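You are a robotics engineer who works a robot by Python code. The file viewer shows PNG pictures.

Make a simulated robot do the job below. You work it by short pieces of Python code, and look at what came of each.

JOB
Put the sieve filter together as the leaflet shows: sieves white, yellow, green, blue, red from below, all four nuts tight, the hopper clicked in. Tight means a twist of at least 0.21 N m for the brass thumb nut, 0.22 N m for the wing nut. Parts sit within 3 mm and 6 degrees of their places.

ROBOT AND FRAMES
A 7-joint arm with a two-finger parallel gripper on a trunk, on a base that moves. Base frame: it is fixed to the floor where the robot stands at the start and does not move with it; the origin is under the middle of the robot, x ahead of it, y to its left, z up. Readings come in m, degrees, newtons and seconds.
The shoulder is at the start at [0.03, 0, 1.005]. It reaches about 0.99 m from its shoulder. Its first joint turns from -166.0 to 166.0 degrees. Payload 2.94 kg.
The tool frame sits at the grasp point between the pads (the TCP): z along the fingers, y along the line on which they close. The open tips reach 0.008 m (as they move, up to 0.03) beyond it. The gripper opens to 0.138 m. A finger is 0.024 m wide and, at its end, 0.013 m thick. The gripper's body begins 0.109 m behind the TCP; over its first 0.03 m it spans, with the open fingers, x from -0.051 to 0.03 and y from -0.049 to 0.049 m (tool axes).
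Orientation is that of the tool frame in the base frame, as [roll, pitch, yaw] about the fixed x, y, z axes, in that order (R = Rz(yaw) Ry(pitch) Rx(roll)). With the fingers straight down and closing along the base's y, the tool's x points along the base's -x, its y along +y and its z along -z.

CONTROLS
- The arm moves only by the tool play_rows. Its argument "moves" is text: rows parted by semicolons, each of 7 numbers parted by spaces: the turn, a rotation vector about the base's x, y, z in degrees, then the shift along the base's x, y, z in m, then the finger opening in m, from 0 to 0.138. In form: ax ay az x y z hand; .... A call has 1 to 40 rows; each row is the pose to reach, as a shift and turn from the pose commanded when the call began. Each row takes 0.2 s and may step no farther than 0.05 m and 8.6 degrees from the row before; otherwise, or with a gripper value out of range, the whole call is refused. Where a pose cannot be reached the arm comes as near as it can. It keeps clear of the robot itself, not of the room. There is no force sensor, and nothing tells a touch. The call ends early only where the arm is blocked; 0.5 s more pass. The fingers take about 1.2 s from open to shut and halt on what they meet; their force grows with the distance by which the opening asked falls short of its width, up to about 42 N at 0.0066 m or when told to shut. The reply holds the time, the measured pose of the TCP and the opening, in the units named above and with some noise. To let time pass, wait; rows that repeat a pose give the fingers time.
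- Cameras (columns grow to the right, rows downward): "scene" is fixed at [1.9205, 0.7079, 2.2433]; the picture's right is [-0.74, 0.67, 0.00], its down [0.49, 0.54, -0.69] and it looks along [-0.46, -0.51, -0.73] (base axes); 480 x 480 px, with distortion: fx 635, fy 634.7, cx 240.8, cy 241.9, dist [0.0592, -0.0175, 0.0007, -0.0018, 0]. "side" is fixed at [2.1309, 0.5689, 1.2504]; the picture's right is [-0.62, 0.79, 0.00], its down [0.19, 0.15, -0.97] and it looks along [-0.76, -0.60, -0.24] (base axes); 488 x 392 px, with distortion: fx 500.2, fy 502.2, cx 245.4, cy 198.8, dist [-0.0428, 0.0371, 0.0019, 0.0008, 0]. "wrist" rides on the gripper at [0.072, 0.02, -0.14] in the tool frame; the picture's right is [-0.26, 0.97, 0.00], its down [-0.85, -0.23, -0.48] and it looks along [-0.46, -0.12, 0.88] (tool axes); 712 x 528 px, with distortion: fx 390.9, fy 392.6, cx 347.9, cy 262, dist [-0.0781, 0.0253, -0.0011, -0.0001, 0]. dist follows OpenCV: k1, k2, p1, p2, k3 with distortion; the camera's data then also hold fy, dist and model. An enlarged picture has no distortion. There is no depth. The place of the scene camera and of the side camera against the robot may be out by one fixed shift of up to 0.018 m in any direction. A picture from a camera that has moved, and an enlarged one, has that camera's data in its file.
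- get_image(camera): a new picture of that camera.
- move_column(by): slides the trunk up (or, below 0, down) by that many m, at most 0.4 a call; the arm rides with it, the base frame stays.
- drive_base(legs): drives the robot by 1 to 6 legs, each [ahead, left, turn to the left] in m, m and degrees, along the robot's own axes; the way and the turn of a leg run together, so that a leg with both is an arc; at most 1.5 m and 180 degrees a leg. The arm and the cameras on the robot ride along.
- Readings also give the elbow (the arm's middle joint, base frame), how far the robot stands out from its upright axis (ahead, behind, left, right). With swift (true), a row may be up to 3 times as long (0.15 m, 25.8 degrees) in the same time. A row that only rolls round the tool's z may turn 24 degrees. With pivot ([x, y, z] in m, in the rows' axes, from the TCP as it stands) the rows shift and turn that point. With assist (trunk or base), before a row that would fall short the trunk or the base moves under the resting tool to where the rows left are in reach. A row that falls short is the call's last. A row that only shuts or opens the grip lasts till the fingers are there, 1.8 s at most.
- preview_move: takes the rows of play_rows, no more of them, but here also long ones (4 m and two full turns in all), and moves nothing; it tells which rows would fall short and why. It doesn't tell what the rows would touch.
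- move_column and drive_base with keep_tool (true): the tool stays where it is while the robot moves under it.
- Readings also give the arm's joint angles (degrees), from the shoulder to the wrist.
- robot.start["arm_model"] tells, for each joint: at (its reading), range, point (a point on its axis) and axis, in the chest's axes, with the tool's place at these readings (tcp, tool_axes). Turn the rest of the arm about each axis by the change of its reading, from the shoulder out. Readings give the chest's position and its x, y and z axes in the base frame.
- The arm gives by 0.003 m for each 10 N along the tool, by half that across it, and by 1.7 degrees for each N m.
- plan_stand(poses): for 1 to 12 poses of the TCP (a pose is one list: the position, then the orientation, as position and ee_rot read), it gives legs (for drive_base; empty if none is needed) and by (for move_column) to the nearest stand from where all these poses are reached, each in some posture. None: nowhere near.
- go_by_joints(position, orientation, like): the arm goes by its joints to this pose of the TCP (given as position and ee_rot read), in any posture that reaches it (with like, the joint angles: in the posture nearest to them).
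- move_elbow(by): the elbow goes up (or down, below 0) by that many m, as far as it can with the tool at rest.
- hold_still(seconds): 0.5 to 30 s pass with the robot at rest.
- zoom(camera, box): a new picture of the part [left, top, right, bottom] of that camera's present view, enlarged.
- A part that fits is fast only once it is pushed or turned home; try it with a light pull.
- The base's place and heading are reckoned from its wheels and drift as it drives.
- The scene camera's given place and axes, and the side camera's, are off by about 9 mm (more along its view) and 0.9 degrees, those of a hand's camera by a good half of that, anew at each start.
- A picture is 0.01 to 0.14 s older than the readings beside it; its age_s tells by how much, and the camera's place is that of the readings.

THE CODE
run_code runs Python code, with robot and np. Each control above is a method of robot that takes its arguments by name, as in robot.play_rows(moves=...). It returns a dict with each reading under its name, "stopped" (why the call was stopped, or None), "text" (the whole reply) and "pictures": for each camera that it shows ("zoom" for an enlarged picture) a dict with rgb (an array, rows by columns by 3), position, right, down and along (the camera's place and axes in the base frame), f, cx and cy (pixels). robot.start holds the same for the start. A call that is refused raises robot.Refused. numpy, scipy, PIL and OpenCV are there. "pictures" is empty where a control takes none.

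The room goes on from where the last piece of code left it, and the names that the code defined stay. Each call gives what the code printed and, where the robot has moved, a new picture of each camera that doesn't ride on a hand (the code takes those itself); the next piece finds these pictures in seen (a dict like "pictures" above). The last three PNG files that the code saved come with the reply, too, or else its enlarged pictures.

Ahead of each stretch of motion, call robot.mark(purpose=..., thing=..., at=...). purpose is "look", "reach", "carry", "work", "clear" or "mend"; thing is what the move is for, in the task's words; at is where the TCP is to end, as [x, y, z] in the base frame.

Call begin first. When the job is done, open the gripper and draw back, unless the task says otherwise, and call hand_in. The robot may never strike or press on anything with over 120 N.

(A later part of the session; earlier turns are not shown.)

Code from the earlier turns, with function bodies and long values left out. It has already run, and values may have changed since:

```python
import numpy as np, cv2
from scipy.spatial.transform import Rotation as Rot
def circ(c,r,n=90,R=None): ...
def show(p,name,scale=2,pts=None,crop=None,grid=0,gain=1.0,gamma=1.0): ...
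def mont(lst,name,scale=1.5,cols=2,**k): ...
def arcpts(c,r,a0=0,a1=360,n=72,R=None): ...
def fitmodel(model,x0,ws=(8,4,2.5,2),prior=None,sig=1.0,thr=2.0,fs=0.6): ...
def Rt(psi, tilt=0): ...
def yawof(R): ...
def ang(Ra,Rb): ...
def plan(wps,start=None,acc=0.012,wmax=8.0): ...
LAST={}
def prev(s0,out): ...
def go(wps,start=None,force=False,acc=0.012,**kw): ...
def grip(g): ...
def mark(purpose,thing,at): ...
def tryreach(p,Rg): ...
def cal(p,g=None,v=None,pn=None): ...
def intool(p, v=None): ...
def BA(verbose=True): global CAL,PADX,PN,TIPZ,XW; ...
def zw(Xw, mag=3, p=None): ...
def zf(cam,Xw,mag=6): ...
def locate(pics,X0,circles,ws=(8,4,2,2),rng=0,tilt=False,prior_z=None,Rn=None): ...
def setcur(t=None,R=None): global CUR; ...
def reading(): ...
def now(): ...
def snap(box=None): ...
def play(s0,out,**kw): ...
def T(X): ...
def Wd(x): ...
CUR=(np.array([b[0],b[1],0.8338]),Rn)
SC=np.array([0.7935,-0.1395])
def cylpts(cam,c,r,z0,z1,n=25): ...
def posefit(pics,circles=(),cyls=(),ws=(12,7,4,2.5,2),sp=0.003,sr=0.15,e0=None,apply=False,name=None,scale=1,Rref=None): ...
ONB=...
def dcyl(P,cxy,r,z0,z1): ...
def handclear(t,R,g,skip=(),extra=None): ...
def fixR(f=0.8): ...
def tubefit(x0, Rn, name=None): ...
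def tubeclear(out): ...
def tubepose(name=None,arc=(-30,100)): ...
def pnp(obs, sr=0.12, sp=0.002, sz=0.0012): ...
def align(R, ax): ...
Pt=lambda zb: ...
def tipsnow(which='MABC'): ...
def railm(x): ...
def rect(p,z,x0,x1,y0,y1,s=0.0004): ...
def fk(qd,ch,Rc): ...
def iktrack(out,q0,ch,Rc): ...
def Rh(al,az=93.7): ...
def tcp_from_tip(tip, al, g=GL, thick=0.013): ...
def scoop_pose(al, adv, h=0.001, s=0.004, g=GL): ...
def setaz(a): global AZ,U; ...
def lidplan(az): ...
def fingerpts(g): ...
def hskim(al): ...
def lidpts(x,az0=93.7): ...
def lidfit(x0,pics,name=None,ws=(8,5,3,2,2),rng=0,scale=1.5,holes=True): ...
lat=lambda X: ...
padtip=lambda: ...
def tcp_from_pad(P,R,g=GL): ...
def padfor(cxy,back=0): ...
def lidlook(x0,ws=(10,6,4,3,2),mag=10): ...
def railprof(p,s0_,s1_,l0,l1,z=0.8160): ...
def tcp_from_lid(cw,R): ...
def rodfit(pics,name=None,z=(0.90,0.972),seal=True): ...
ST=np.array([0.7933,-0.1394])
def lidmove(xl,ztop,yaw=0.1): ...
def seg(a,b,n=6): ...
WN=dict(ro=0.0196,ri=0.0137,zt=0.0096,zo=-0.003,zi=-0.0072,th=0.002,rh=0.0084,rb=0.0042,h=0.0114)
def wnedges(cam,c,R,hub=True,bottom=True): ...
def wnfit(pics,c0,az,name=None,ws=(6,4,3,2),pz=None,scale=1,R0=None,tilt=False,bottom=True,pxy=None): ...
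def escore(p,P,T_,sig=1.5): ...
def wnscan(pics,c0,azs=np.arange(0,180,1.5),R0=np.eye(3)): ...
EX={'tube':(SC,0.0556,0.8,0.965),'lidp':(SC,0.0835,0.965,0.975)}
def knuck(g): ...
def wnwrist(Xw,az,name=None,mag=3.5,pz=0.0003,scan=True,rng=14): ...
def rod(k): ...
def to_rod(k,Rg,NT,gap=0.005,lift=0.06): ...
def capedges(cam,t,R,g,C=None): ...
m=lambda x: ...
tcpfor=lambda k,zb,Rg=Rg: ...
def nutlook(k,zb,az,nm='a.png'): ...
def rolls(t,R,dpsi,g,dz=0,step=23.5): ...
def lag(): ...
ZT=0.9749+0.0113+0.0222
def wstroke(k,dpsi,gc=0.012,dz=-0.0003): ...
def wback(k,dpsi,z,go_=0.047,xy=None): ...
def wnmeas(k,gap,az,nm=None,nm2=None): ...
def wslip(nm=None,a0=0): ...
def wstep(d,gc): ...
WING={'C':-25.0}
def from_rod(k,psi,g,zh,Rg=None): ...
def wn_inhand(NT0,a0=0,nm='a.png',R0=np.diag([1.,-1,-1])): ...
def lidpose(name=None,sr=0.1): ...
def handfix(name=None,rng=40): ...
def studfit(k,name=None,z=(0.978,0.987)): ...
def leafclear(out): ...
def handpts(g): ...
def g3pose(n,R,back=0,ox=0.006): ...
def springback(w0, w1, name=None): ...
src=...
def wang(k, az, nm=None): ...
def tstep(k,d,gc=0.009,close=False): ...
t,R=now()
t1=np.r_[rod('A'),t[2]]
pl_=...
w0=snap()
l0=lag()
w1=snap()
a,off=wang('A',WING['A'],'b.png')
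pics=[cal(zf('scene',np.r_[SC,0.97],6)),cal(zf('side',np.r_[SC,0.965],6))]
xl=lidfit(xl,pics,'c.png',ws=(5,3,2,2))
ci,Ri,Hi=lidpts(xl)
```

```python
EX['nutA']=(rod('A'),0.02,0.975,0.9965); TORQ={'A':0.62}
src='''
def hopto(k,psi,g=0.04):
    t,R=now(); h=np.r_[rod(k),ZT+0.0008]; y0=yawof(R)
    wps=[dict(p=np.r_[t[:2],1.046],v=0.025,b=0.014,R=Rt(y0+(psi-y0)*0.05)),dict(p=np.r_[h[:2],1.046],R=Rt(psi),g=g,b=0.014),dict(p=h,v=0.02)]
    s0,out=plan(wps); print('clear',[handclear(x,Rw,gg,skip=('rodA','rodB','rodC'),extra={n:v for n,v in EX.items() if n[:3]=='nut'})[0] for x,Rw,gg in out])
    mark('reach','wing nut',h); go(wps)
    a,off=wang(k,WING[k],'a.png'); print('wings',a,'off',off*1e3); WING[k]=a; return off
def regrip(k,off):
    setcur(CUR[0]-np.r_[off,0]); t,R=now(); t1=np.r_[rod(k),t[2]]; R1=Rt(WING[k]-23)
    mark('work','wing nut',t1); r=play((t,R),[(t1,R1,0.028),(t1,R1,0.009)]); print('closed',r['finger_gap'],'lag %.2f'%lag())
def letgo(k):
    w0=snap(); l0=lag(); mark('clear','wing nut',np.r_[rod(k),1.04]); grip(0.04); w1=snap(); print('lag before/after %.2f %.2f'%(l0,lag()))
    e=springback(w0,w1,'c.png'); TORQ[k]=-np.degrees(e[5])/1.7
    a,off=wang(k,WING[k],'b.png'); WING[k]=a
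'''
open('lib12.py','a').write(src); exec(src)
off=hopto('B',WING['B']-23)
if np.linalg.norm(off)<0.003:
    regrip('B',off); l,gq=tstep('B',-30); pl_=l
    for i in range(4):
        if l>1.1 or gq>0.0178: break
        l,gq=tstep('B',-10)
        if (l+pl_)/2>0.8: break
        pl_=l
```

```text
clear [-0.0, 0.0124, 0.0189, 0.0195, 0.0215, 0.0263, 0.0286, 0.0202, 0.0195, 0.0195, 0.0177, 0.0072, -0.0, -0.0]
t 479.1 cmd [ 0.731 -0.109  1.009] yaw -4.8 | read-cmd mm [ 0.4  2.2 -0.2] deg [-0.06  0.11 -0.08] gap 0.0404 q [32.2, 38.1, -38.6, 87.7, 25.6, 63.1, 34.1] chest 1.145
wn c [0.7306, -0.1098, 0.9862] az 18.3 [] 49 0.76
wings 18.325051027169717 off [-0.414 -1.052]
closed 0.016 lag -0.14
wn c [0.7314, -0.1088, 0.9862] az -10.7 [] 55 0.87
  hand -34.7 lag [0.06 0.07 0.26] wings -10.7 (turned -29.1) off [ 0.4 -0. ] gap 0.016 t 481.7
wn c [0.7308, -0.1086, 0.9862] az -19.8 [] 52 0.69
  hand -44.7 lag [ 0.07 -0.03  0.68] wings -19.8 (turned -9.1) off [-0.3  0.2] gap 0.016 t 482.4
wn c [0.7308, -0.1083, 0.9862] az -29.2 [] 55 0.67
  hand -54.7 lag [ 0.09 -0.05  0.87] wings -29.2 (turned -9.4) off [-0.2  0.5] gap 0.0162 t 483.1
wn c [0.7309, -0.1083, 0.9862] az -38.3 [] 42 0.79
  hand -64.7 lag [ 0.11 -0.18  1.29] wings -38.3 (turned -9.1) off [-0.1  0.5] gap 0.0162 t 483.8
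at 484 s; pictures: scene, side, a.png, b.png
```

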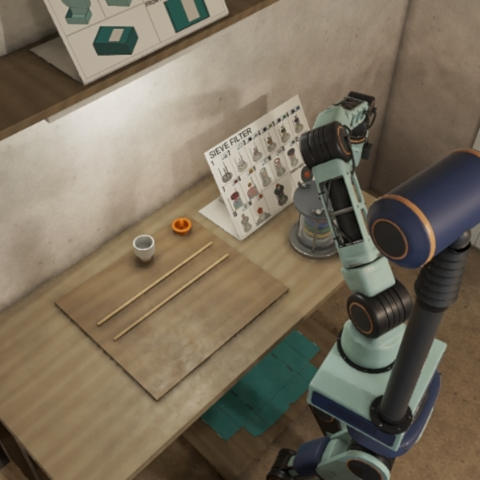

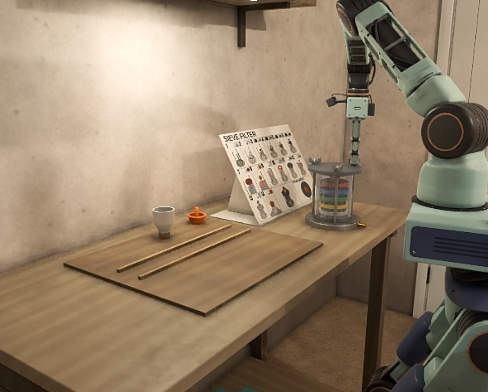

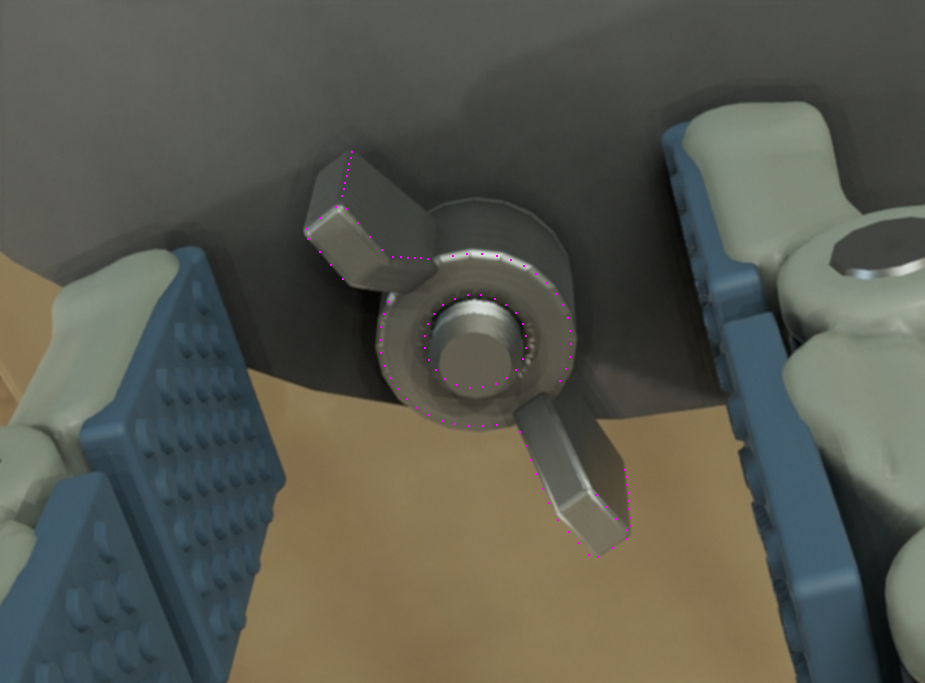

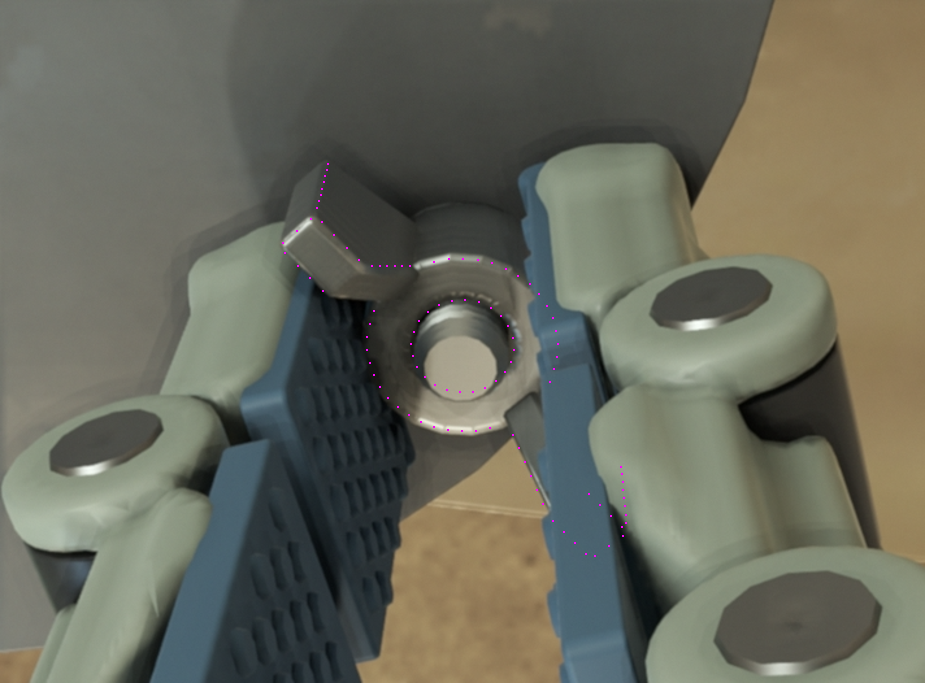

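```python
letgo('B'); print(TORQ)
if TORQ['B']>0.35:
    off=hopto('C',WING['C']-23)
    if np.linalg.norm(off)<0.003:
        b0=lag(); regrip('C',off); b0=(b0+lag())/2; print('baseline',b0)
        for i in range(7):
            l,gq=tstep('C',-10)
            if l-b0>0.85 or gq>0.0178: break
```

```text
t 484.8 cmd [ 0.731 -0.109  1.009] yaw -64.7 | read-cmd mm [1.1 0.8 0.6] deg [ 0.14 -0.17 -0.03] gap 0.0395 q [24.7, 43.6, -52.1, 87.0, 36.1, 67.5, 87.2] chest 1.1449
lag before/after 1.29 -0.03
springback: n 108 shift mm [ 0.09 -0.23 -1.12] turn deg [-0.07  0.01 -1.36] med px 0.51 => 0.80 N m
wn c [0.7315, -0.1076, 0.9862] az -36.1 [] 59 0.86
{'A': 0.62, 'B': np.float64(0.7974206333456756)}
clear [0.0, 0.0141, 0.0195, 0.0195, 0.0195, 0.0086, -0.0, -0.0]
t 486.8 cmd [ 0.851 -0.101  1.009] yaw -48.0 | read-cmd mm [1.2 2.7 0.9] deg [ 0.39 -0.17 -0.06] gap 0.0395 q [7.7, 31.0, -52.0, 105.4, 28.5, 58.2, 82.1] chest 1.1449
wn c [0.8494, -0.1012, 0.9862] az -24.8 [] 47 0.81
wings -24.83264250635927 off [-1.564 -0.387]
closed 0.016 lag -0.11
baseline -0.08496166541929878
wn c [0.851, -0.1008, 0.9862] az -30.8 [] 50 0.74
  hand -57.8 lag [ 0.28 -0.1   1.08] wings -30.8 (turned -5.9) off [0. 0.] gap 0.0164 t 488.6
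at 489 s; pictures: scene, side, c.png, a.png, b.png
```

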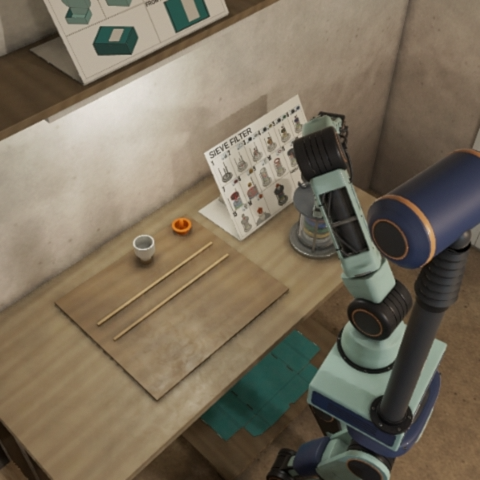

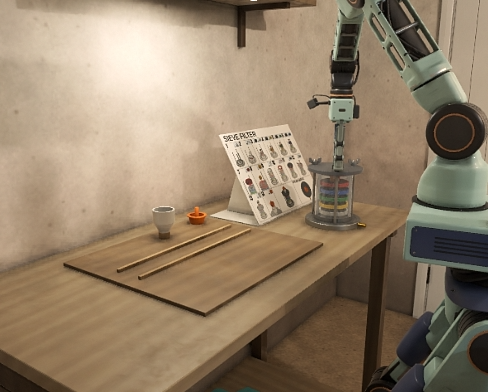

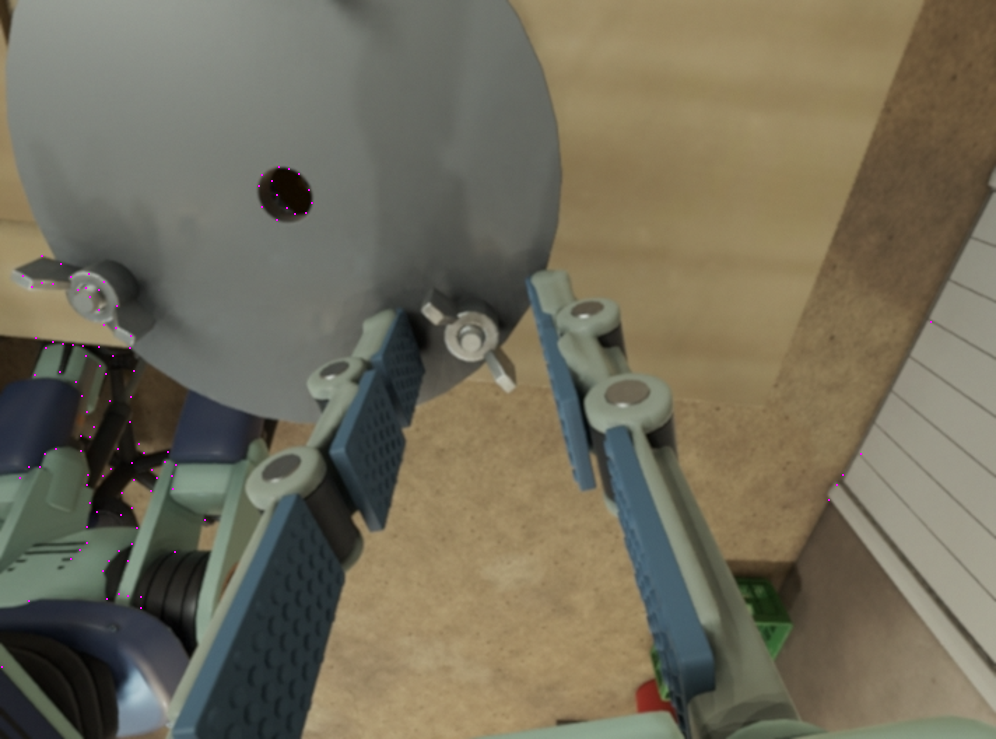

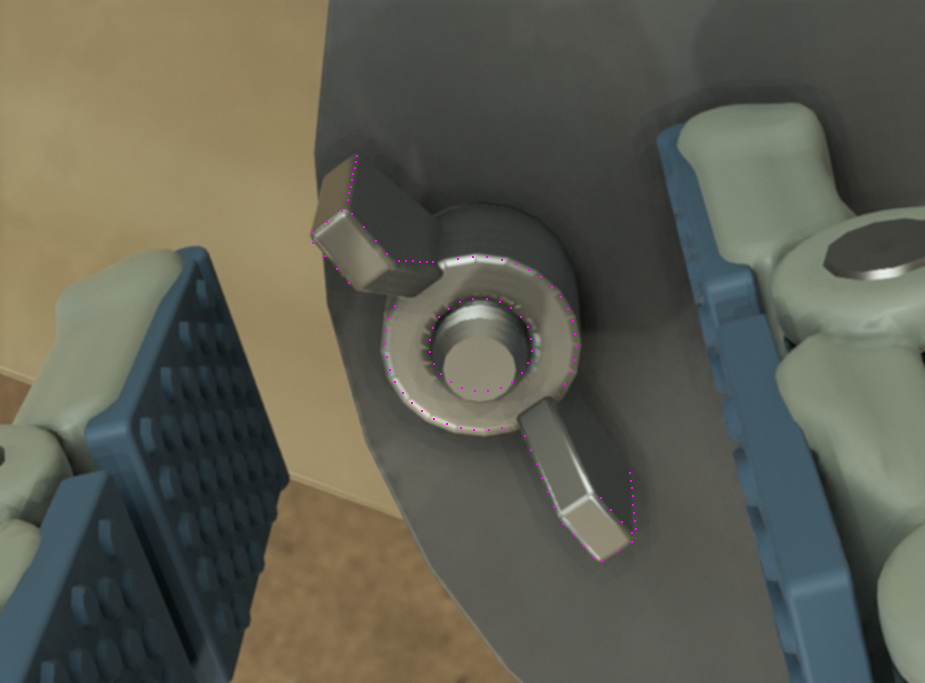

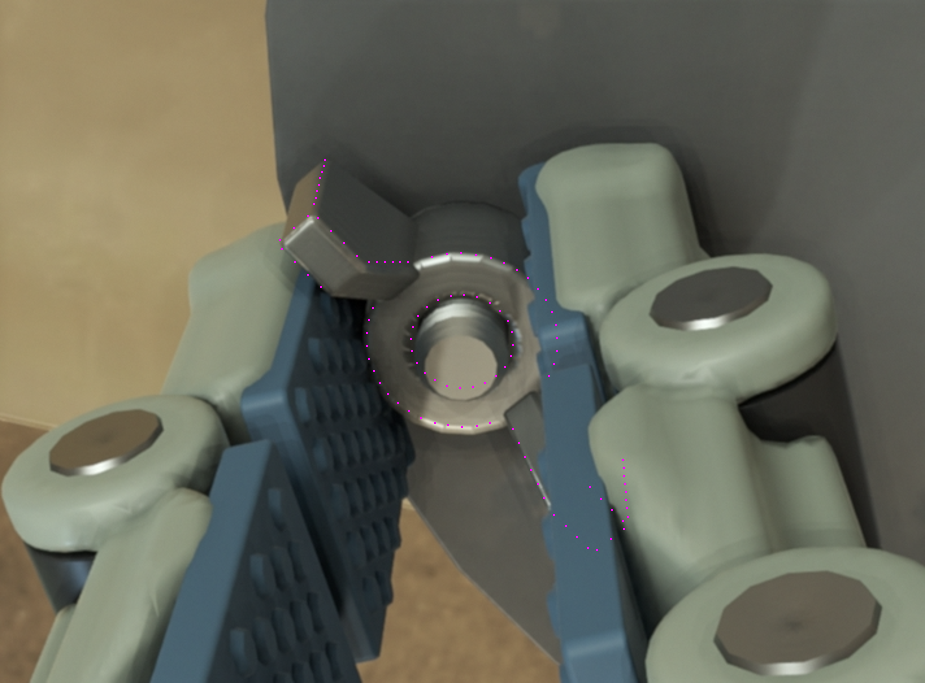

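```python
letgo('C'); print(TORQ,WING)
HP=XW['hop']
pa=cal(zf('side',HP-[0,0,0.038],9)); pb=cal(zf('scene',HP-[0,0,0.035],9))
prof=[(0.0303,0.8875),(0.0303,0.857),(0.016,0.832),(0.016,0.826),(0.016,0.8078)]
mont([show(p,None,1.7,pts=[circ(np.r_[HP[:2],z],r,60) for r,z in prof]) for p in (pa,pb)],'a.png',cols=2)
pl1=zf('side',[0.93,-0.31,0.845],10); pl2=zf('scene',[0.92,-0.31,0.845],10)
mont([show(pl1,None,1.7),show(pl2,None,1.5)],'b.png',cols=2)
```

```text
t 489.3 cmd [ 0.851 -0.101  1.009] yaw -57.8 | read-cmd mm [-0.9  1.7 -1.3] deg [ 0.27 -0.1   0.02] gap 0.0397 q [6.7, 32.2, -54.0, 105.0, 30.2, 58.8, 90.5] chest 1.1449
lag before/after 1.08 0.02
springback: n 152 shift mm [-0.91 -0.96 -0.1 ] turn deg [-0.02  0.05 -1.01] med px 0.29 => 0.59 N m
wn c [0.8515, -0.0992, 0.9862] az -30.9 [] 56 0.82
{'A': 0.62, 'B': np.float64(0.7974206333456756), 'C': np.float64(0.5922842085901807)} {'C': np.float64(-30.911622478559487), 'B': np.float64(-36.12550802550432), 'A': np.float64(-48.15525942750425)}
at 489 s; pictures: scene, side, c.png, a.png, b.png
```

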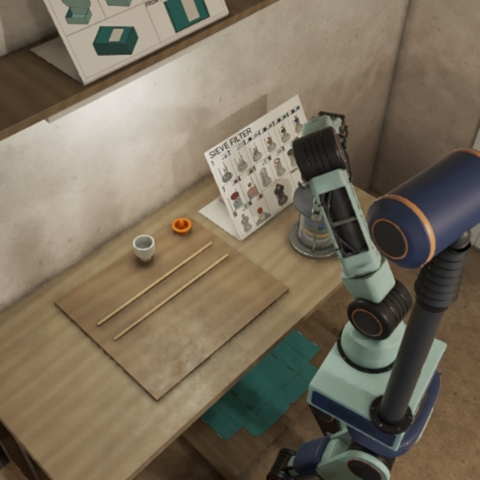

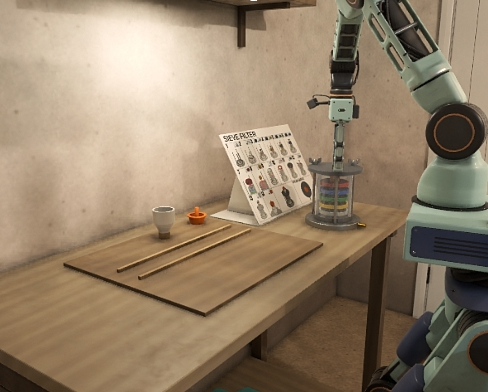

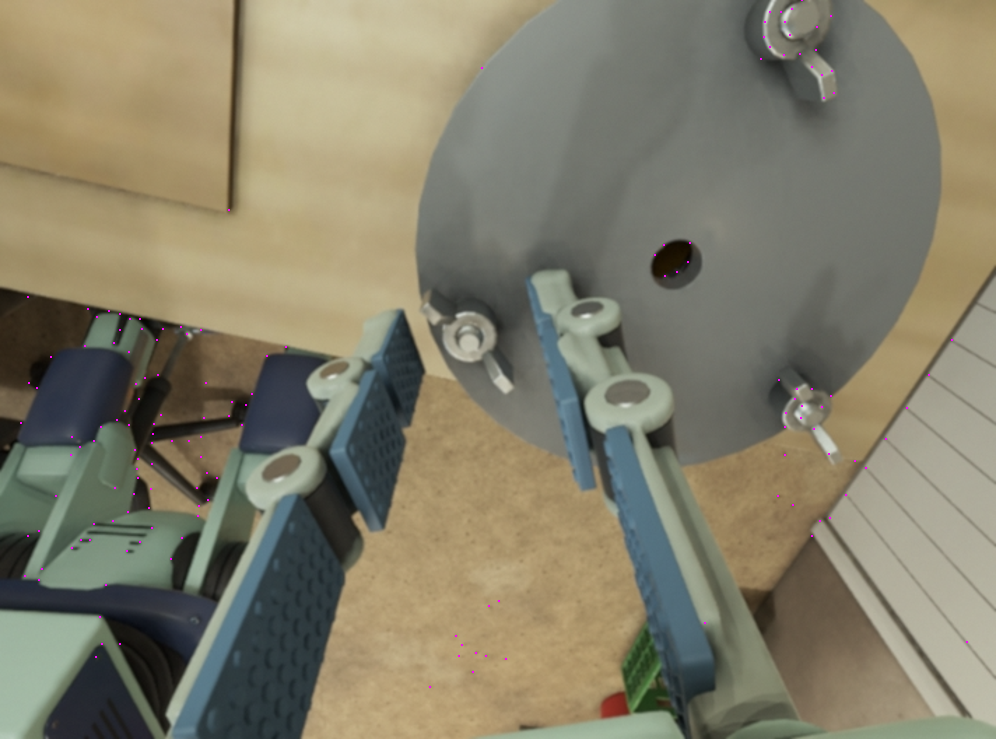

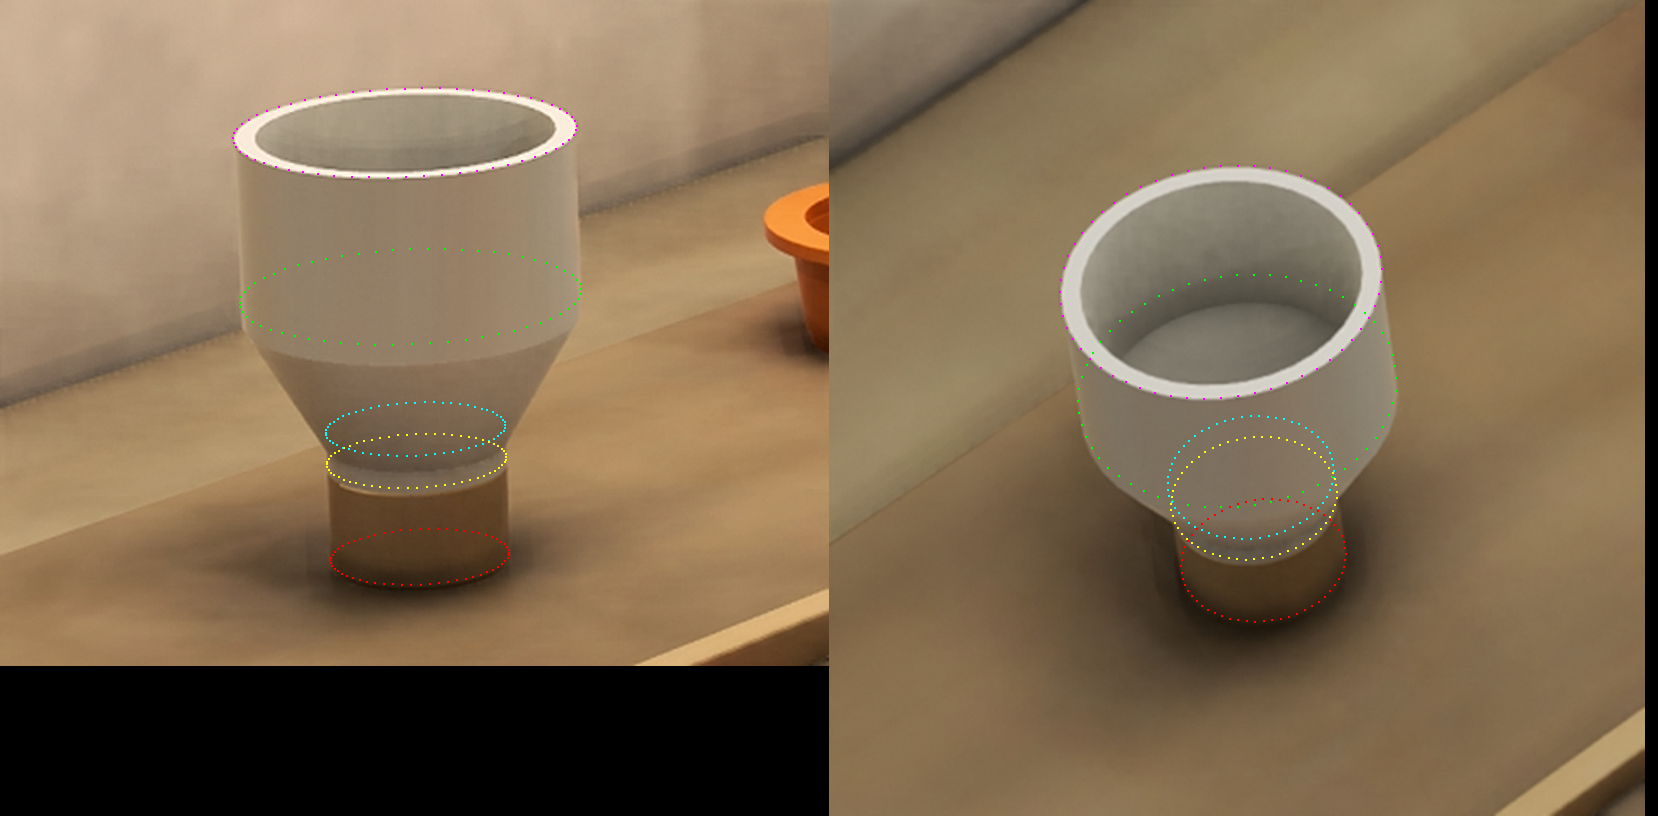

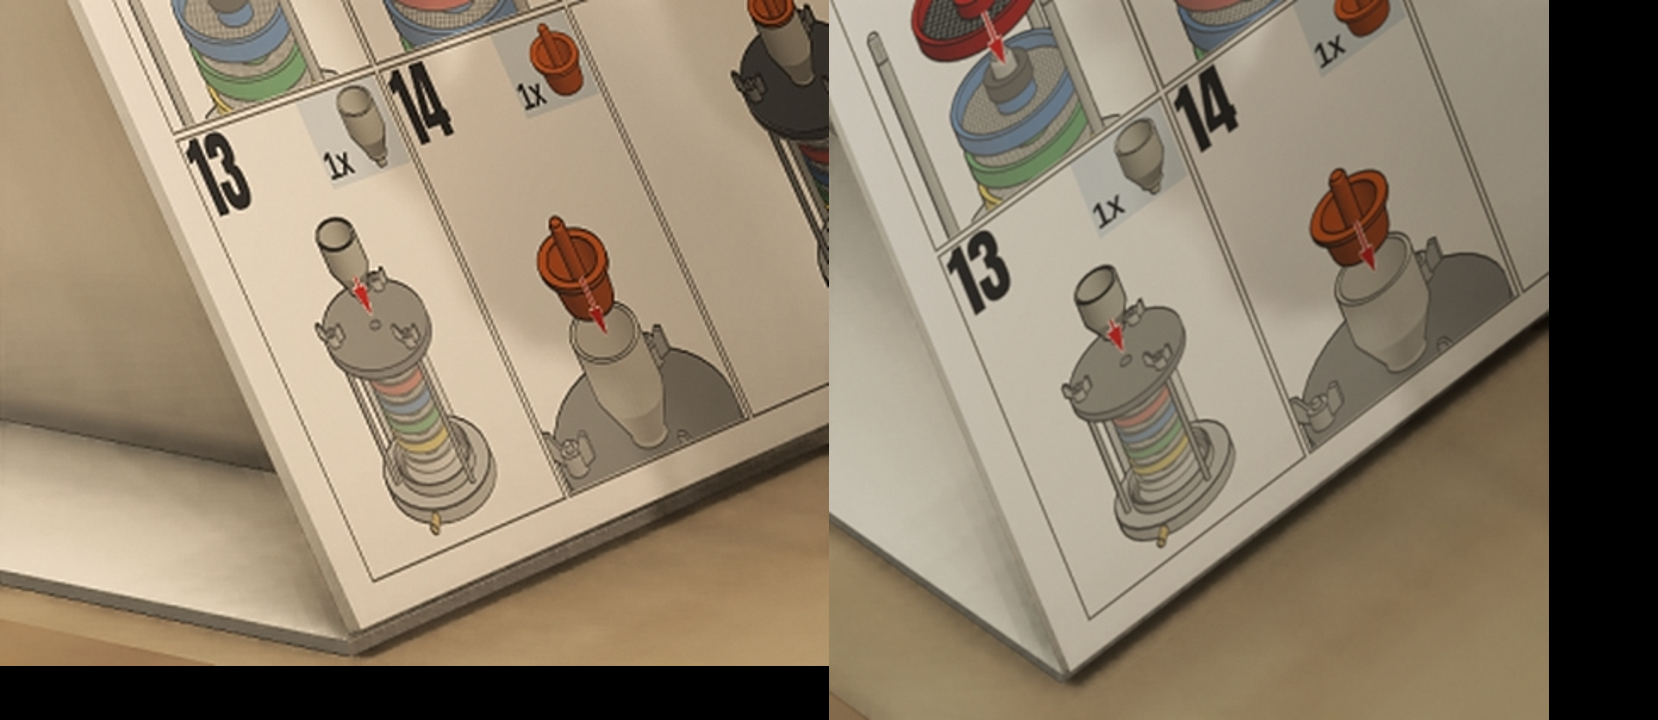

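```python
TH=6.0; RH=Rt(101.7,TH)
def hoppose(top,R,back=0):   # tool axis crosses the hopper's axis 14 mm below its rim; tips 28 mm below the rim
    return np.array(top)-[0,0,0.014]-R[:,2]*(0.0153+back)
pg=hoppose(HP,RH); ph=hoppose(HP,RH,0.036)
t,R=now()
wps=[dict(p=[t[0],t[1],1.05],v=0.03,b=0.018),dict(p=[0.98,-0.19,1.045],R=Rt(-5,1),g=0.082,gat=0.5,b=0.06),dict(p=hoppose(HP,RH,0.075)+[-0.012,0.008,0],R=RH,b=0.035),dict(p=ph,v=0.025)]
s0,out=plan(wps); cl=[handclear(x,Rw,g,extra=EX) for x,Rw,g in out]; print(len(out),min(cl[1:]),leafclear(out),tryreach(pg,RH))
mark('reach','white hopper',pg); go(wps)
w=snap(); res=posefit([w,zw(HP,2,w)],circles=[(HP,0.0303),(HP,0.0265)],ws=(16,10,6,3,2),name='a.png',scale=1.1,Rref=reading()[1],sr=0.03)
th,Rr=handfix('b.png')
```

```text
26 (0.013, 'finger+', 'nutC') 0.11089413481076954 every row is in reach
t 495.1 cmd [ 1.243 -0.409  0.924] yaw 101.7 | read-cmd mm [-0.8  0.3  1. ] deg [-0.14 -0.01 -0.1 ] gap 0.0821 q [0.3, 66.0, -11.3, 41.0, 11.1, 67.6, -4.1] chest 1.1464
posefit mm [-0.82 -3.06 -0.03] deg [-0.14 -0.01 -0.1 ] n 275 inl 0.99
hand by caps - CUR [ 2.06 -3.36  2.42] 43 0.72
at 495 s; pictures: scene, side, a.png, b.png
```

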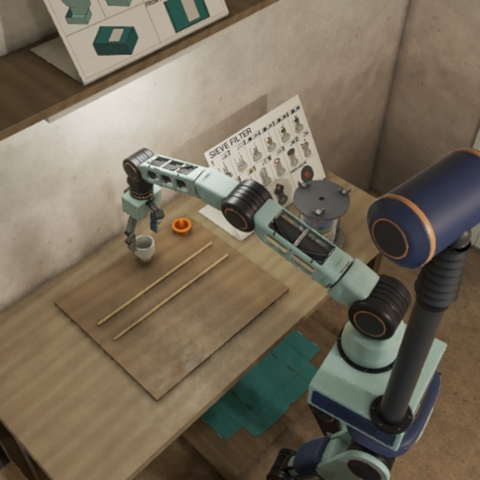

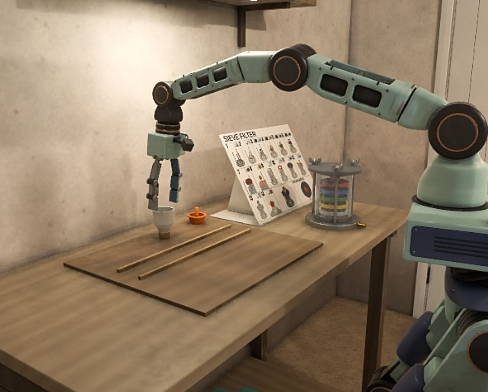

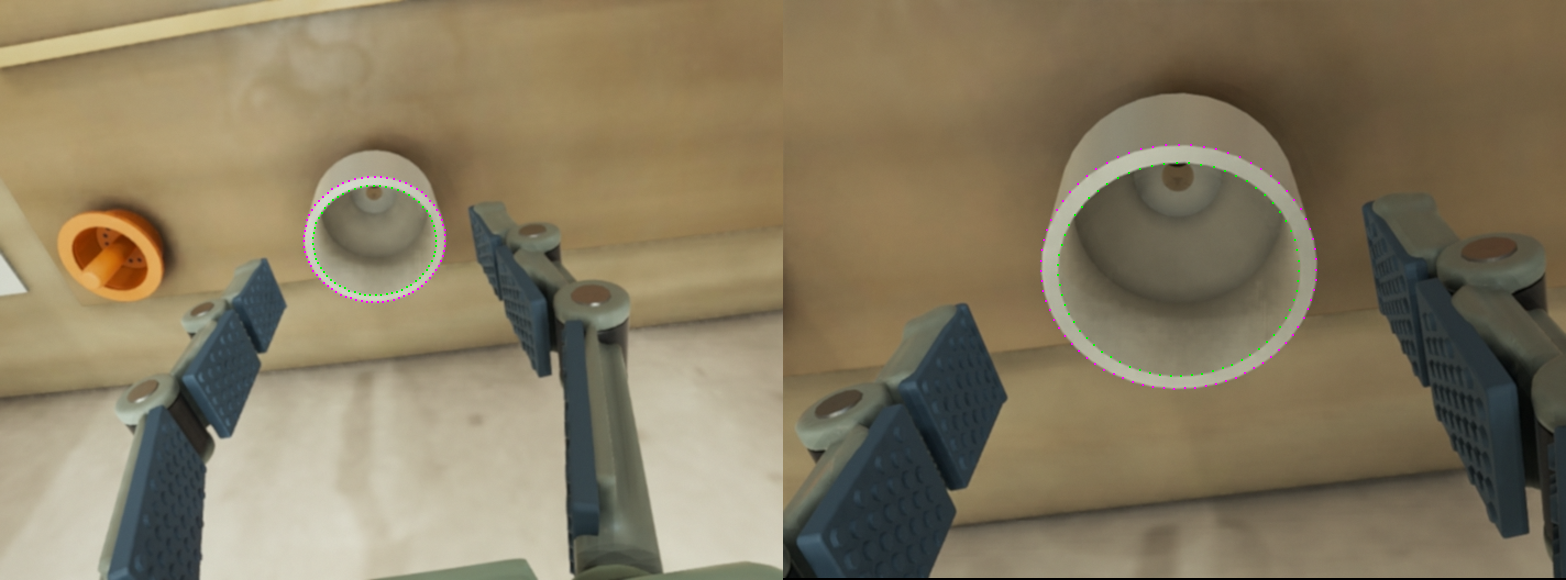

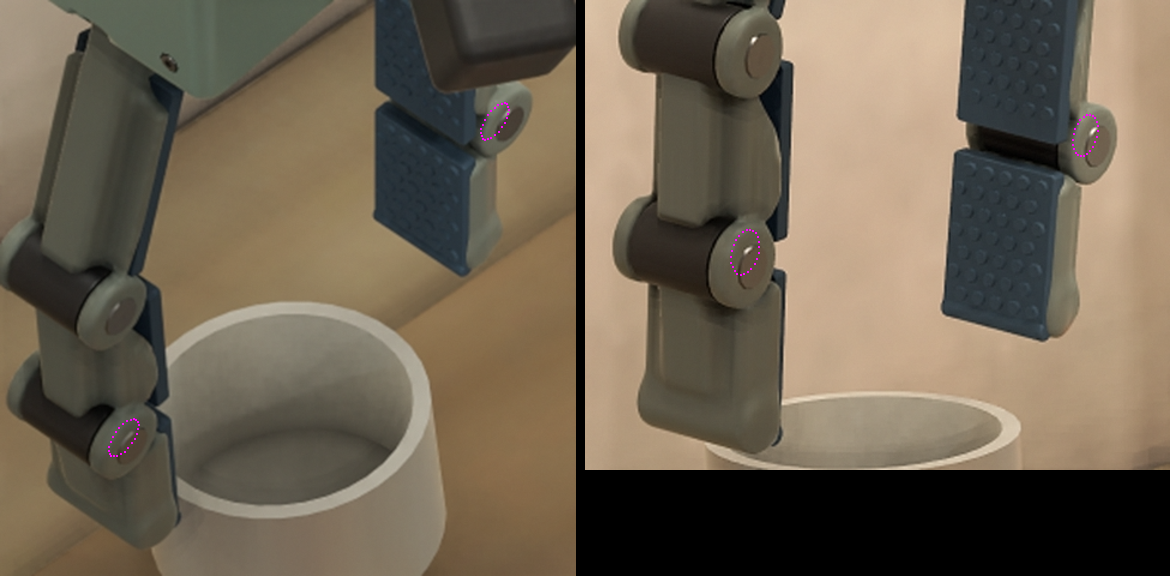

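```python
COR=res[0]-CUR[0]; setcur(res[0]); fixR(0.6)
go([dict(p=hoppose(HP,RH,0.024),R=RH,v=0.01,b=0.005),dict(p=pg,v=0.016)],acc=0.008); grip(0.053)
HR=CUR[1].T.copy(); HT0=T(HP)
def hop_inhand(x0,nm=None):
    p=intool(zw(Wd(x0),2.2)); x,i=locate(p,x0,[(0.0303,0),(0.0265,0)],ws=(8,5,3,2),Rn=HR)
    print('hopper top in tool mm',np.round(x*1e3,2),i['n'],'%.2f'%i['inl'])
    if nm: show(p,nm,1.2,pts=i['pts'])
    return x
HT=hop_inhand(HT0); print('expected',HT0*1e3); ONB.discard('hop')
t,R=now(); Rg=Rt(93.7,TH); top=np.r_[ST,1.063]; h=top-Rg@HT+COR
wps=[dict(p=t+[0,0,0.05],v=0.016,b=0.02),dict(p=[1.12,-0.32,1.03],b=0.06),dict(p=[0.93,-0.21,1.105],R=Rg,b=0.06),dict(p=h+[0,0,0.035],b=0.025),dict(p=h,v=0.02)]
s0,out=plan(wps); tx=prev(s0,out); print(len(out),tx,leafclear(out))
print([round(min(float(dcyl((x+Rw@HT-[0,0,0.08])[None],np.array(o[0]),o[1]+0.016,*o[2:])[0]) for o in EX.values()),3) for x,Rw,g in out])
if tx.startswith('every') and abs(LAST['r']['finger_gap']-0.0606)<0.002:
    mark('carry','white hopper',h-[0,0,0.025]); go(wps); setcur(CUR[0]-COR)
    HT1=hop_inhand(HT,'b.png'); tp=Wd(HT1)
    pa=cal(zf('side',tp-[0,0,0.05],9)); pb=cal(zf('scene',tp-[0,0,0.05],10))
    prof=[(0.0303,0),(0.0157,-0.0627),(0.0075,-0.077)]
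    mont([show(p,None,1.7,pts=[circ(tp+[0,0,z],r,60) for r,z in prof]+[circ(np.r_[ST,0.9749],0.008,40)]) for p in (pa,pb)],'a.png',cols=2)
```

```text
t 496.2 cmd [ 1.244 -0.413  0.889] yaw 101.7 | read-cmd mm [-1.2  4.1  0.5] deg [-0.13  0.11 -0.12] gap 0.0821 q [0.2, 68.7, -11.0, 41.7, 11.2, 64.2, -4.0] chest 1.1464
t 497.4 cmd [ 1.244 -0.413  0.889] yaw 101.7 | read-cmd mm [-0.9  4.1  0.6] deg [-0.14  0.1  -0.11] gap 0.0592 q [0.2, 68.6, -11.0, 41.8, 11.2, 64.2, -4.0] chest 1.1464
hopper top in tool mm [-1.97  0.    0.06] 126 0.93
expected [-1.463 -0.     1.377]
21 every row is in reach 0.10383247023672569
[0.453, 0.448, 0.443, 0.432, 0.407, 0.373, 0.335, 0.298, 0.26, 0.223, 0.185, 0.147, 0.113, 0.081, 0.055, 0.047, 0.032, 0.032, 0.032, 0.015, 0.008]
t 502.0 cmd [ 0.792 -0.141  1.063] yaw 93.7 | read-cmd mm [-0.7  3.4 -0.4] deg [ 0.32  0.04 -0.07] gap 0.0592 q [37.2, 25.5, -21.2, 92.4, 14.9, 60.3, -51.2] chest 1.1459
hopper top in tool mm [-1.9   0.05 -0.05] 122 0.93
at 502 s; pictures: scene, side, b.png, a.png
```

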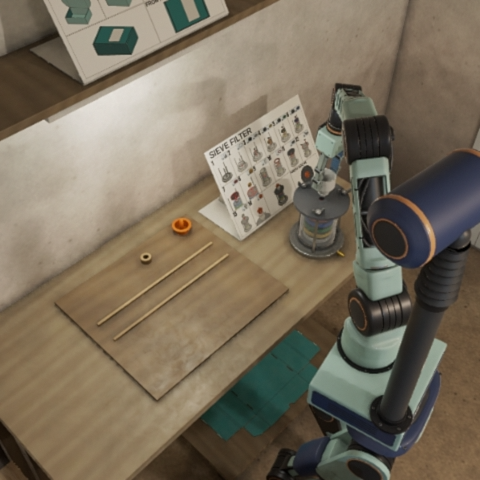

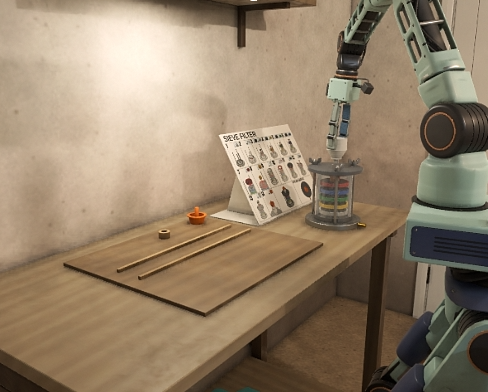

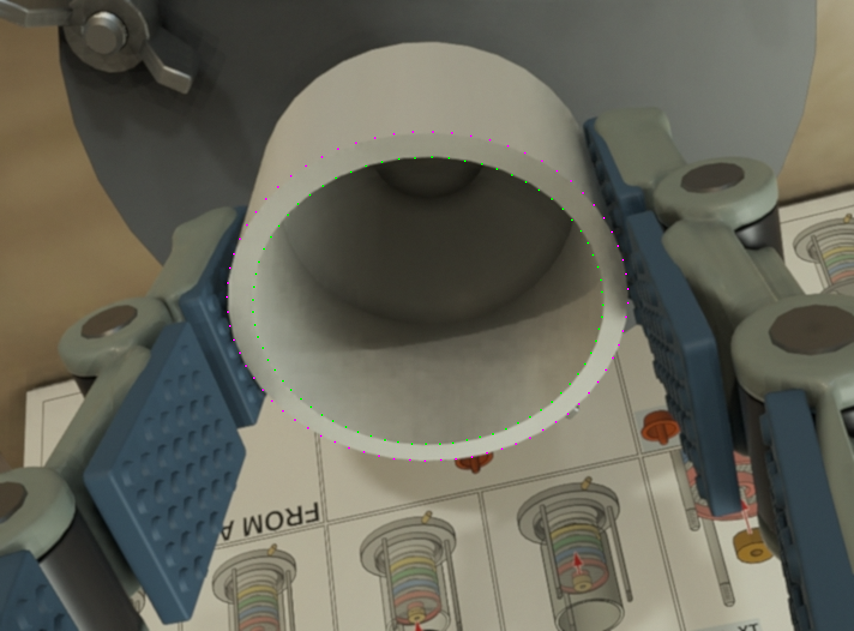

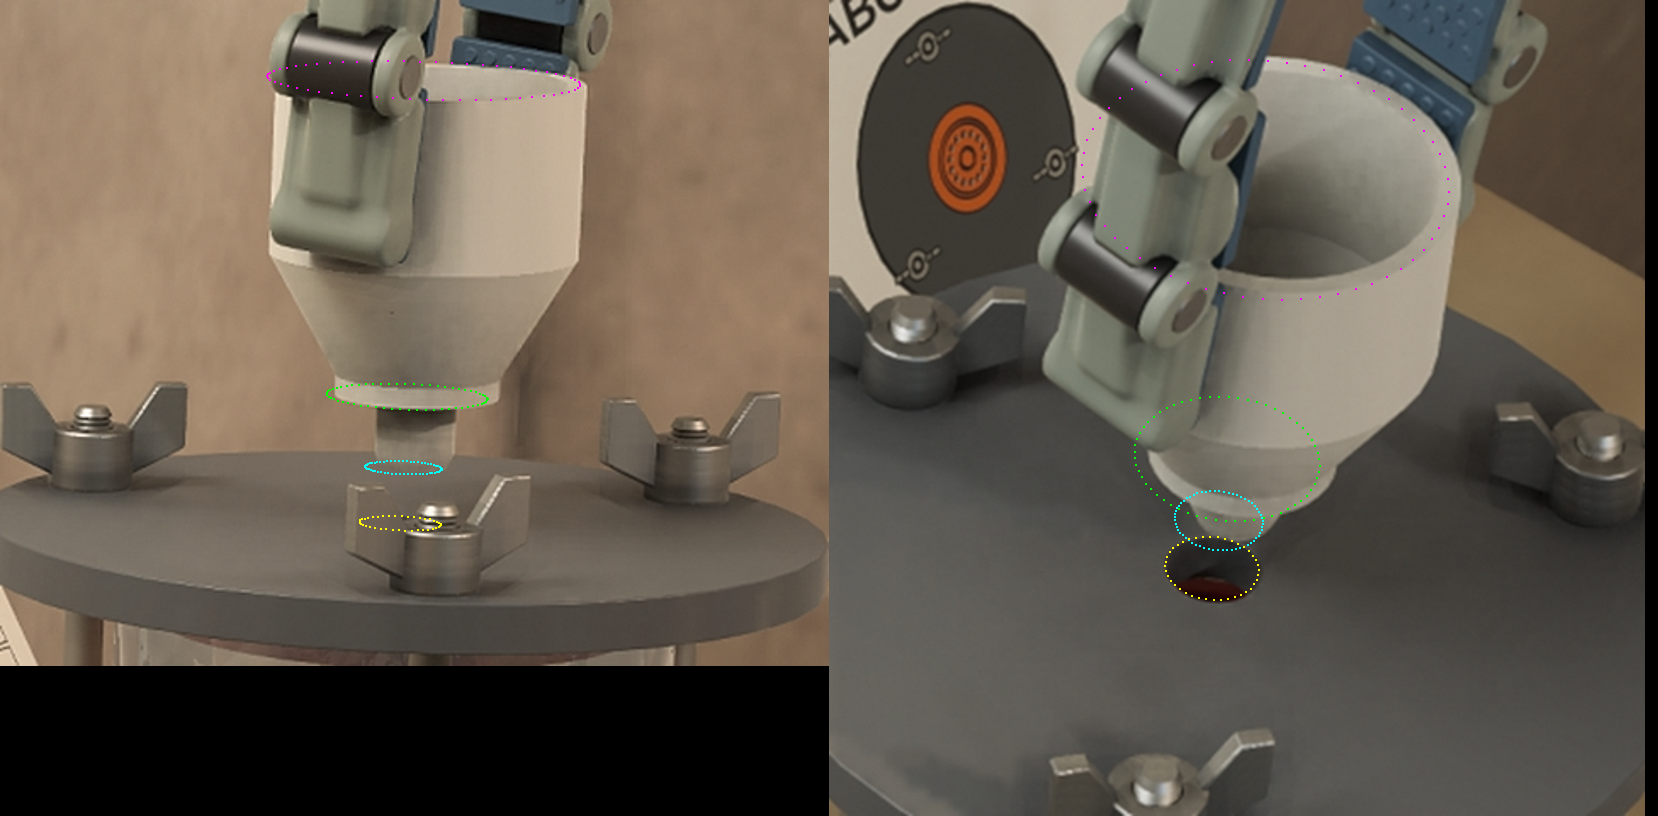

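```python
src='''
HD=dict(sh=0.0345,c0=0.0587,c1=0.0627,rc=0.0160,rs=0.0077,tip=0.0768)
def hopedges(cam,top,R,stem=True,D=None):
    D=D or HD; d=(np.array(cam)-top)@R; a=np.degrees(np.arctan2(d[1],d[0])); hi=d[2]>0.5
    E=[arcpts([0,0,0],0.0303,a-10,a+170,n=50),arcpts([0,0,0],0.0265,a-10,a+170,n=40),arcpts([0,0,-D['sh']],0.0303,a-10,a+80,n=30),arcpts([0,0,-D['c1']],D['rc'],a-70,a+70,n=36)]
    E.append(cylpts(d,[0,0],0.0303,-0.032,-0.003,n=16))
    if not hi:
        E+=[arcpts([0,0,-D['c0']],D['rc'],a-70,a+70,n=24),cylpts(d,[0,0],D['rc'],-0.062,-0.0595,n=4)]
        if stem: E.append(cylpts(d,[0,0],D['rs'],-0.072,-0.065,n=10))
    return np.vstack([e[0] for e in E])@R.T+top,np.vstack([e[1] for e in E])@R.T
def hopfit(top0,name=None,stem=True,ws=(10,6,4,3,2)):
    pp=[cal(zf('side',top0-[0,0,0.04],9)),cal(zf('scene',top0-[0,0,0.04],10))]
    Rx=lambda x:Rot.from_rotvec([x[3],x[4],0]).as_matrix()
    m=lambda x:[(p,*hopedges(p['position'],x[:3],Rx(x),stem)) for p in pp]
    x,i=fitmodel(m,np.r_[top0,0,0],ws,thr=1.2); tip=x[:3]+Rx(x)@[0,0,-HD['tip']]; col=x[:3]+Rx(x)@[0,0,-HD['c1']]
    print('hopper top',np.round(x[:3],4).tolist(),'tilt',np.round(np.degrees(x[3:]),2),'tip-ST mm',np.round((tip[:2]-ST)*1e3,2),'collar above lid mm %.2f'%((col[2]-0.9749)*1e3),i['n'],'%.2f'%i['inl'])
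    if name: mont([show(it[0],None,1.7,pts=[it[1]]) for it in m(x)],name,cols=2)
    return x,Rx(x),tip
'''
open('lib12.py','a').write(src); exec(src)
xh,Rhop,tip=hopfit(tp+[-0.0025,0.0008,0],'a.png')
p=cal(zf('scene',np.r_[ST,0.975],12)); m=lambda x:[(p,*arcpts([x[0],x[1],0.9749],0.008,-60,130,n=40))]
x,i=fitmodel(m,ST,(5,3,2)); print('hole-ST',(x-ST)*1e3,i['n'],i['inl'])
pics=[cal(zf('scene',np.r_[SC,0.97],6)),cal(zf('side',np.r_[SC,0.965],6))]
xl=lidfit(xl,pics,None,ws=(4,3,2,2))
w=snap(); res=posefit([w],circles=[(np.r_[rod(k),0.9907],0.003) for k in 'BC']+[(np.r_[rod(k),0.9862],0.0082) for k in 'BC']+[(np.r_[ST,0.9749],0.0831,60,130)],ws=(10,6,4,3,2),name='b.png',scale=1.7,Rref=reading()[1],sr=0.03)
```

```text
hopper top [0.7904, -0.139, 1.0628] tilt [ 0.35 -0.12] tip-ST mm [-2.78  0.92] collar above lid mm 25.24 367 0.92
hole-ST [0.288 0.706] 35 1.0
lid c [0.7934, -0.1393, 0.9748] tilt deg [-0.09  0.17] yaw -1.98 n 389 inl 0.87
posefit mm [-2.23 -0.34 -1.08] deg [ 0.32  0.04 -0.47] n 235 inl 0.91
at 502 s; pictures: a.png, b.png
```

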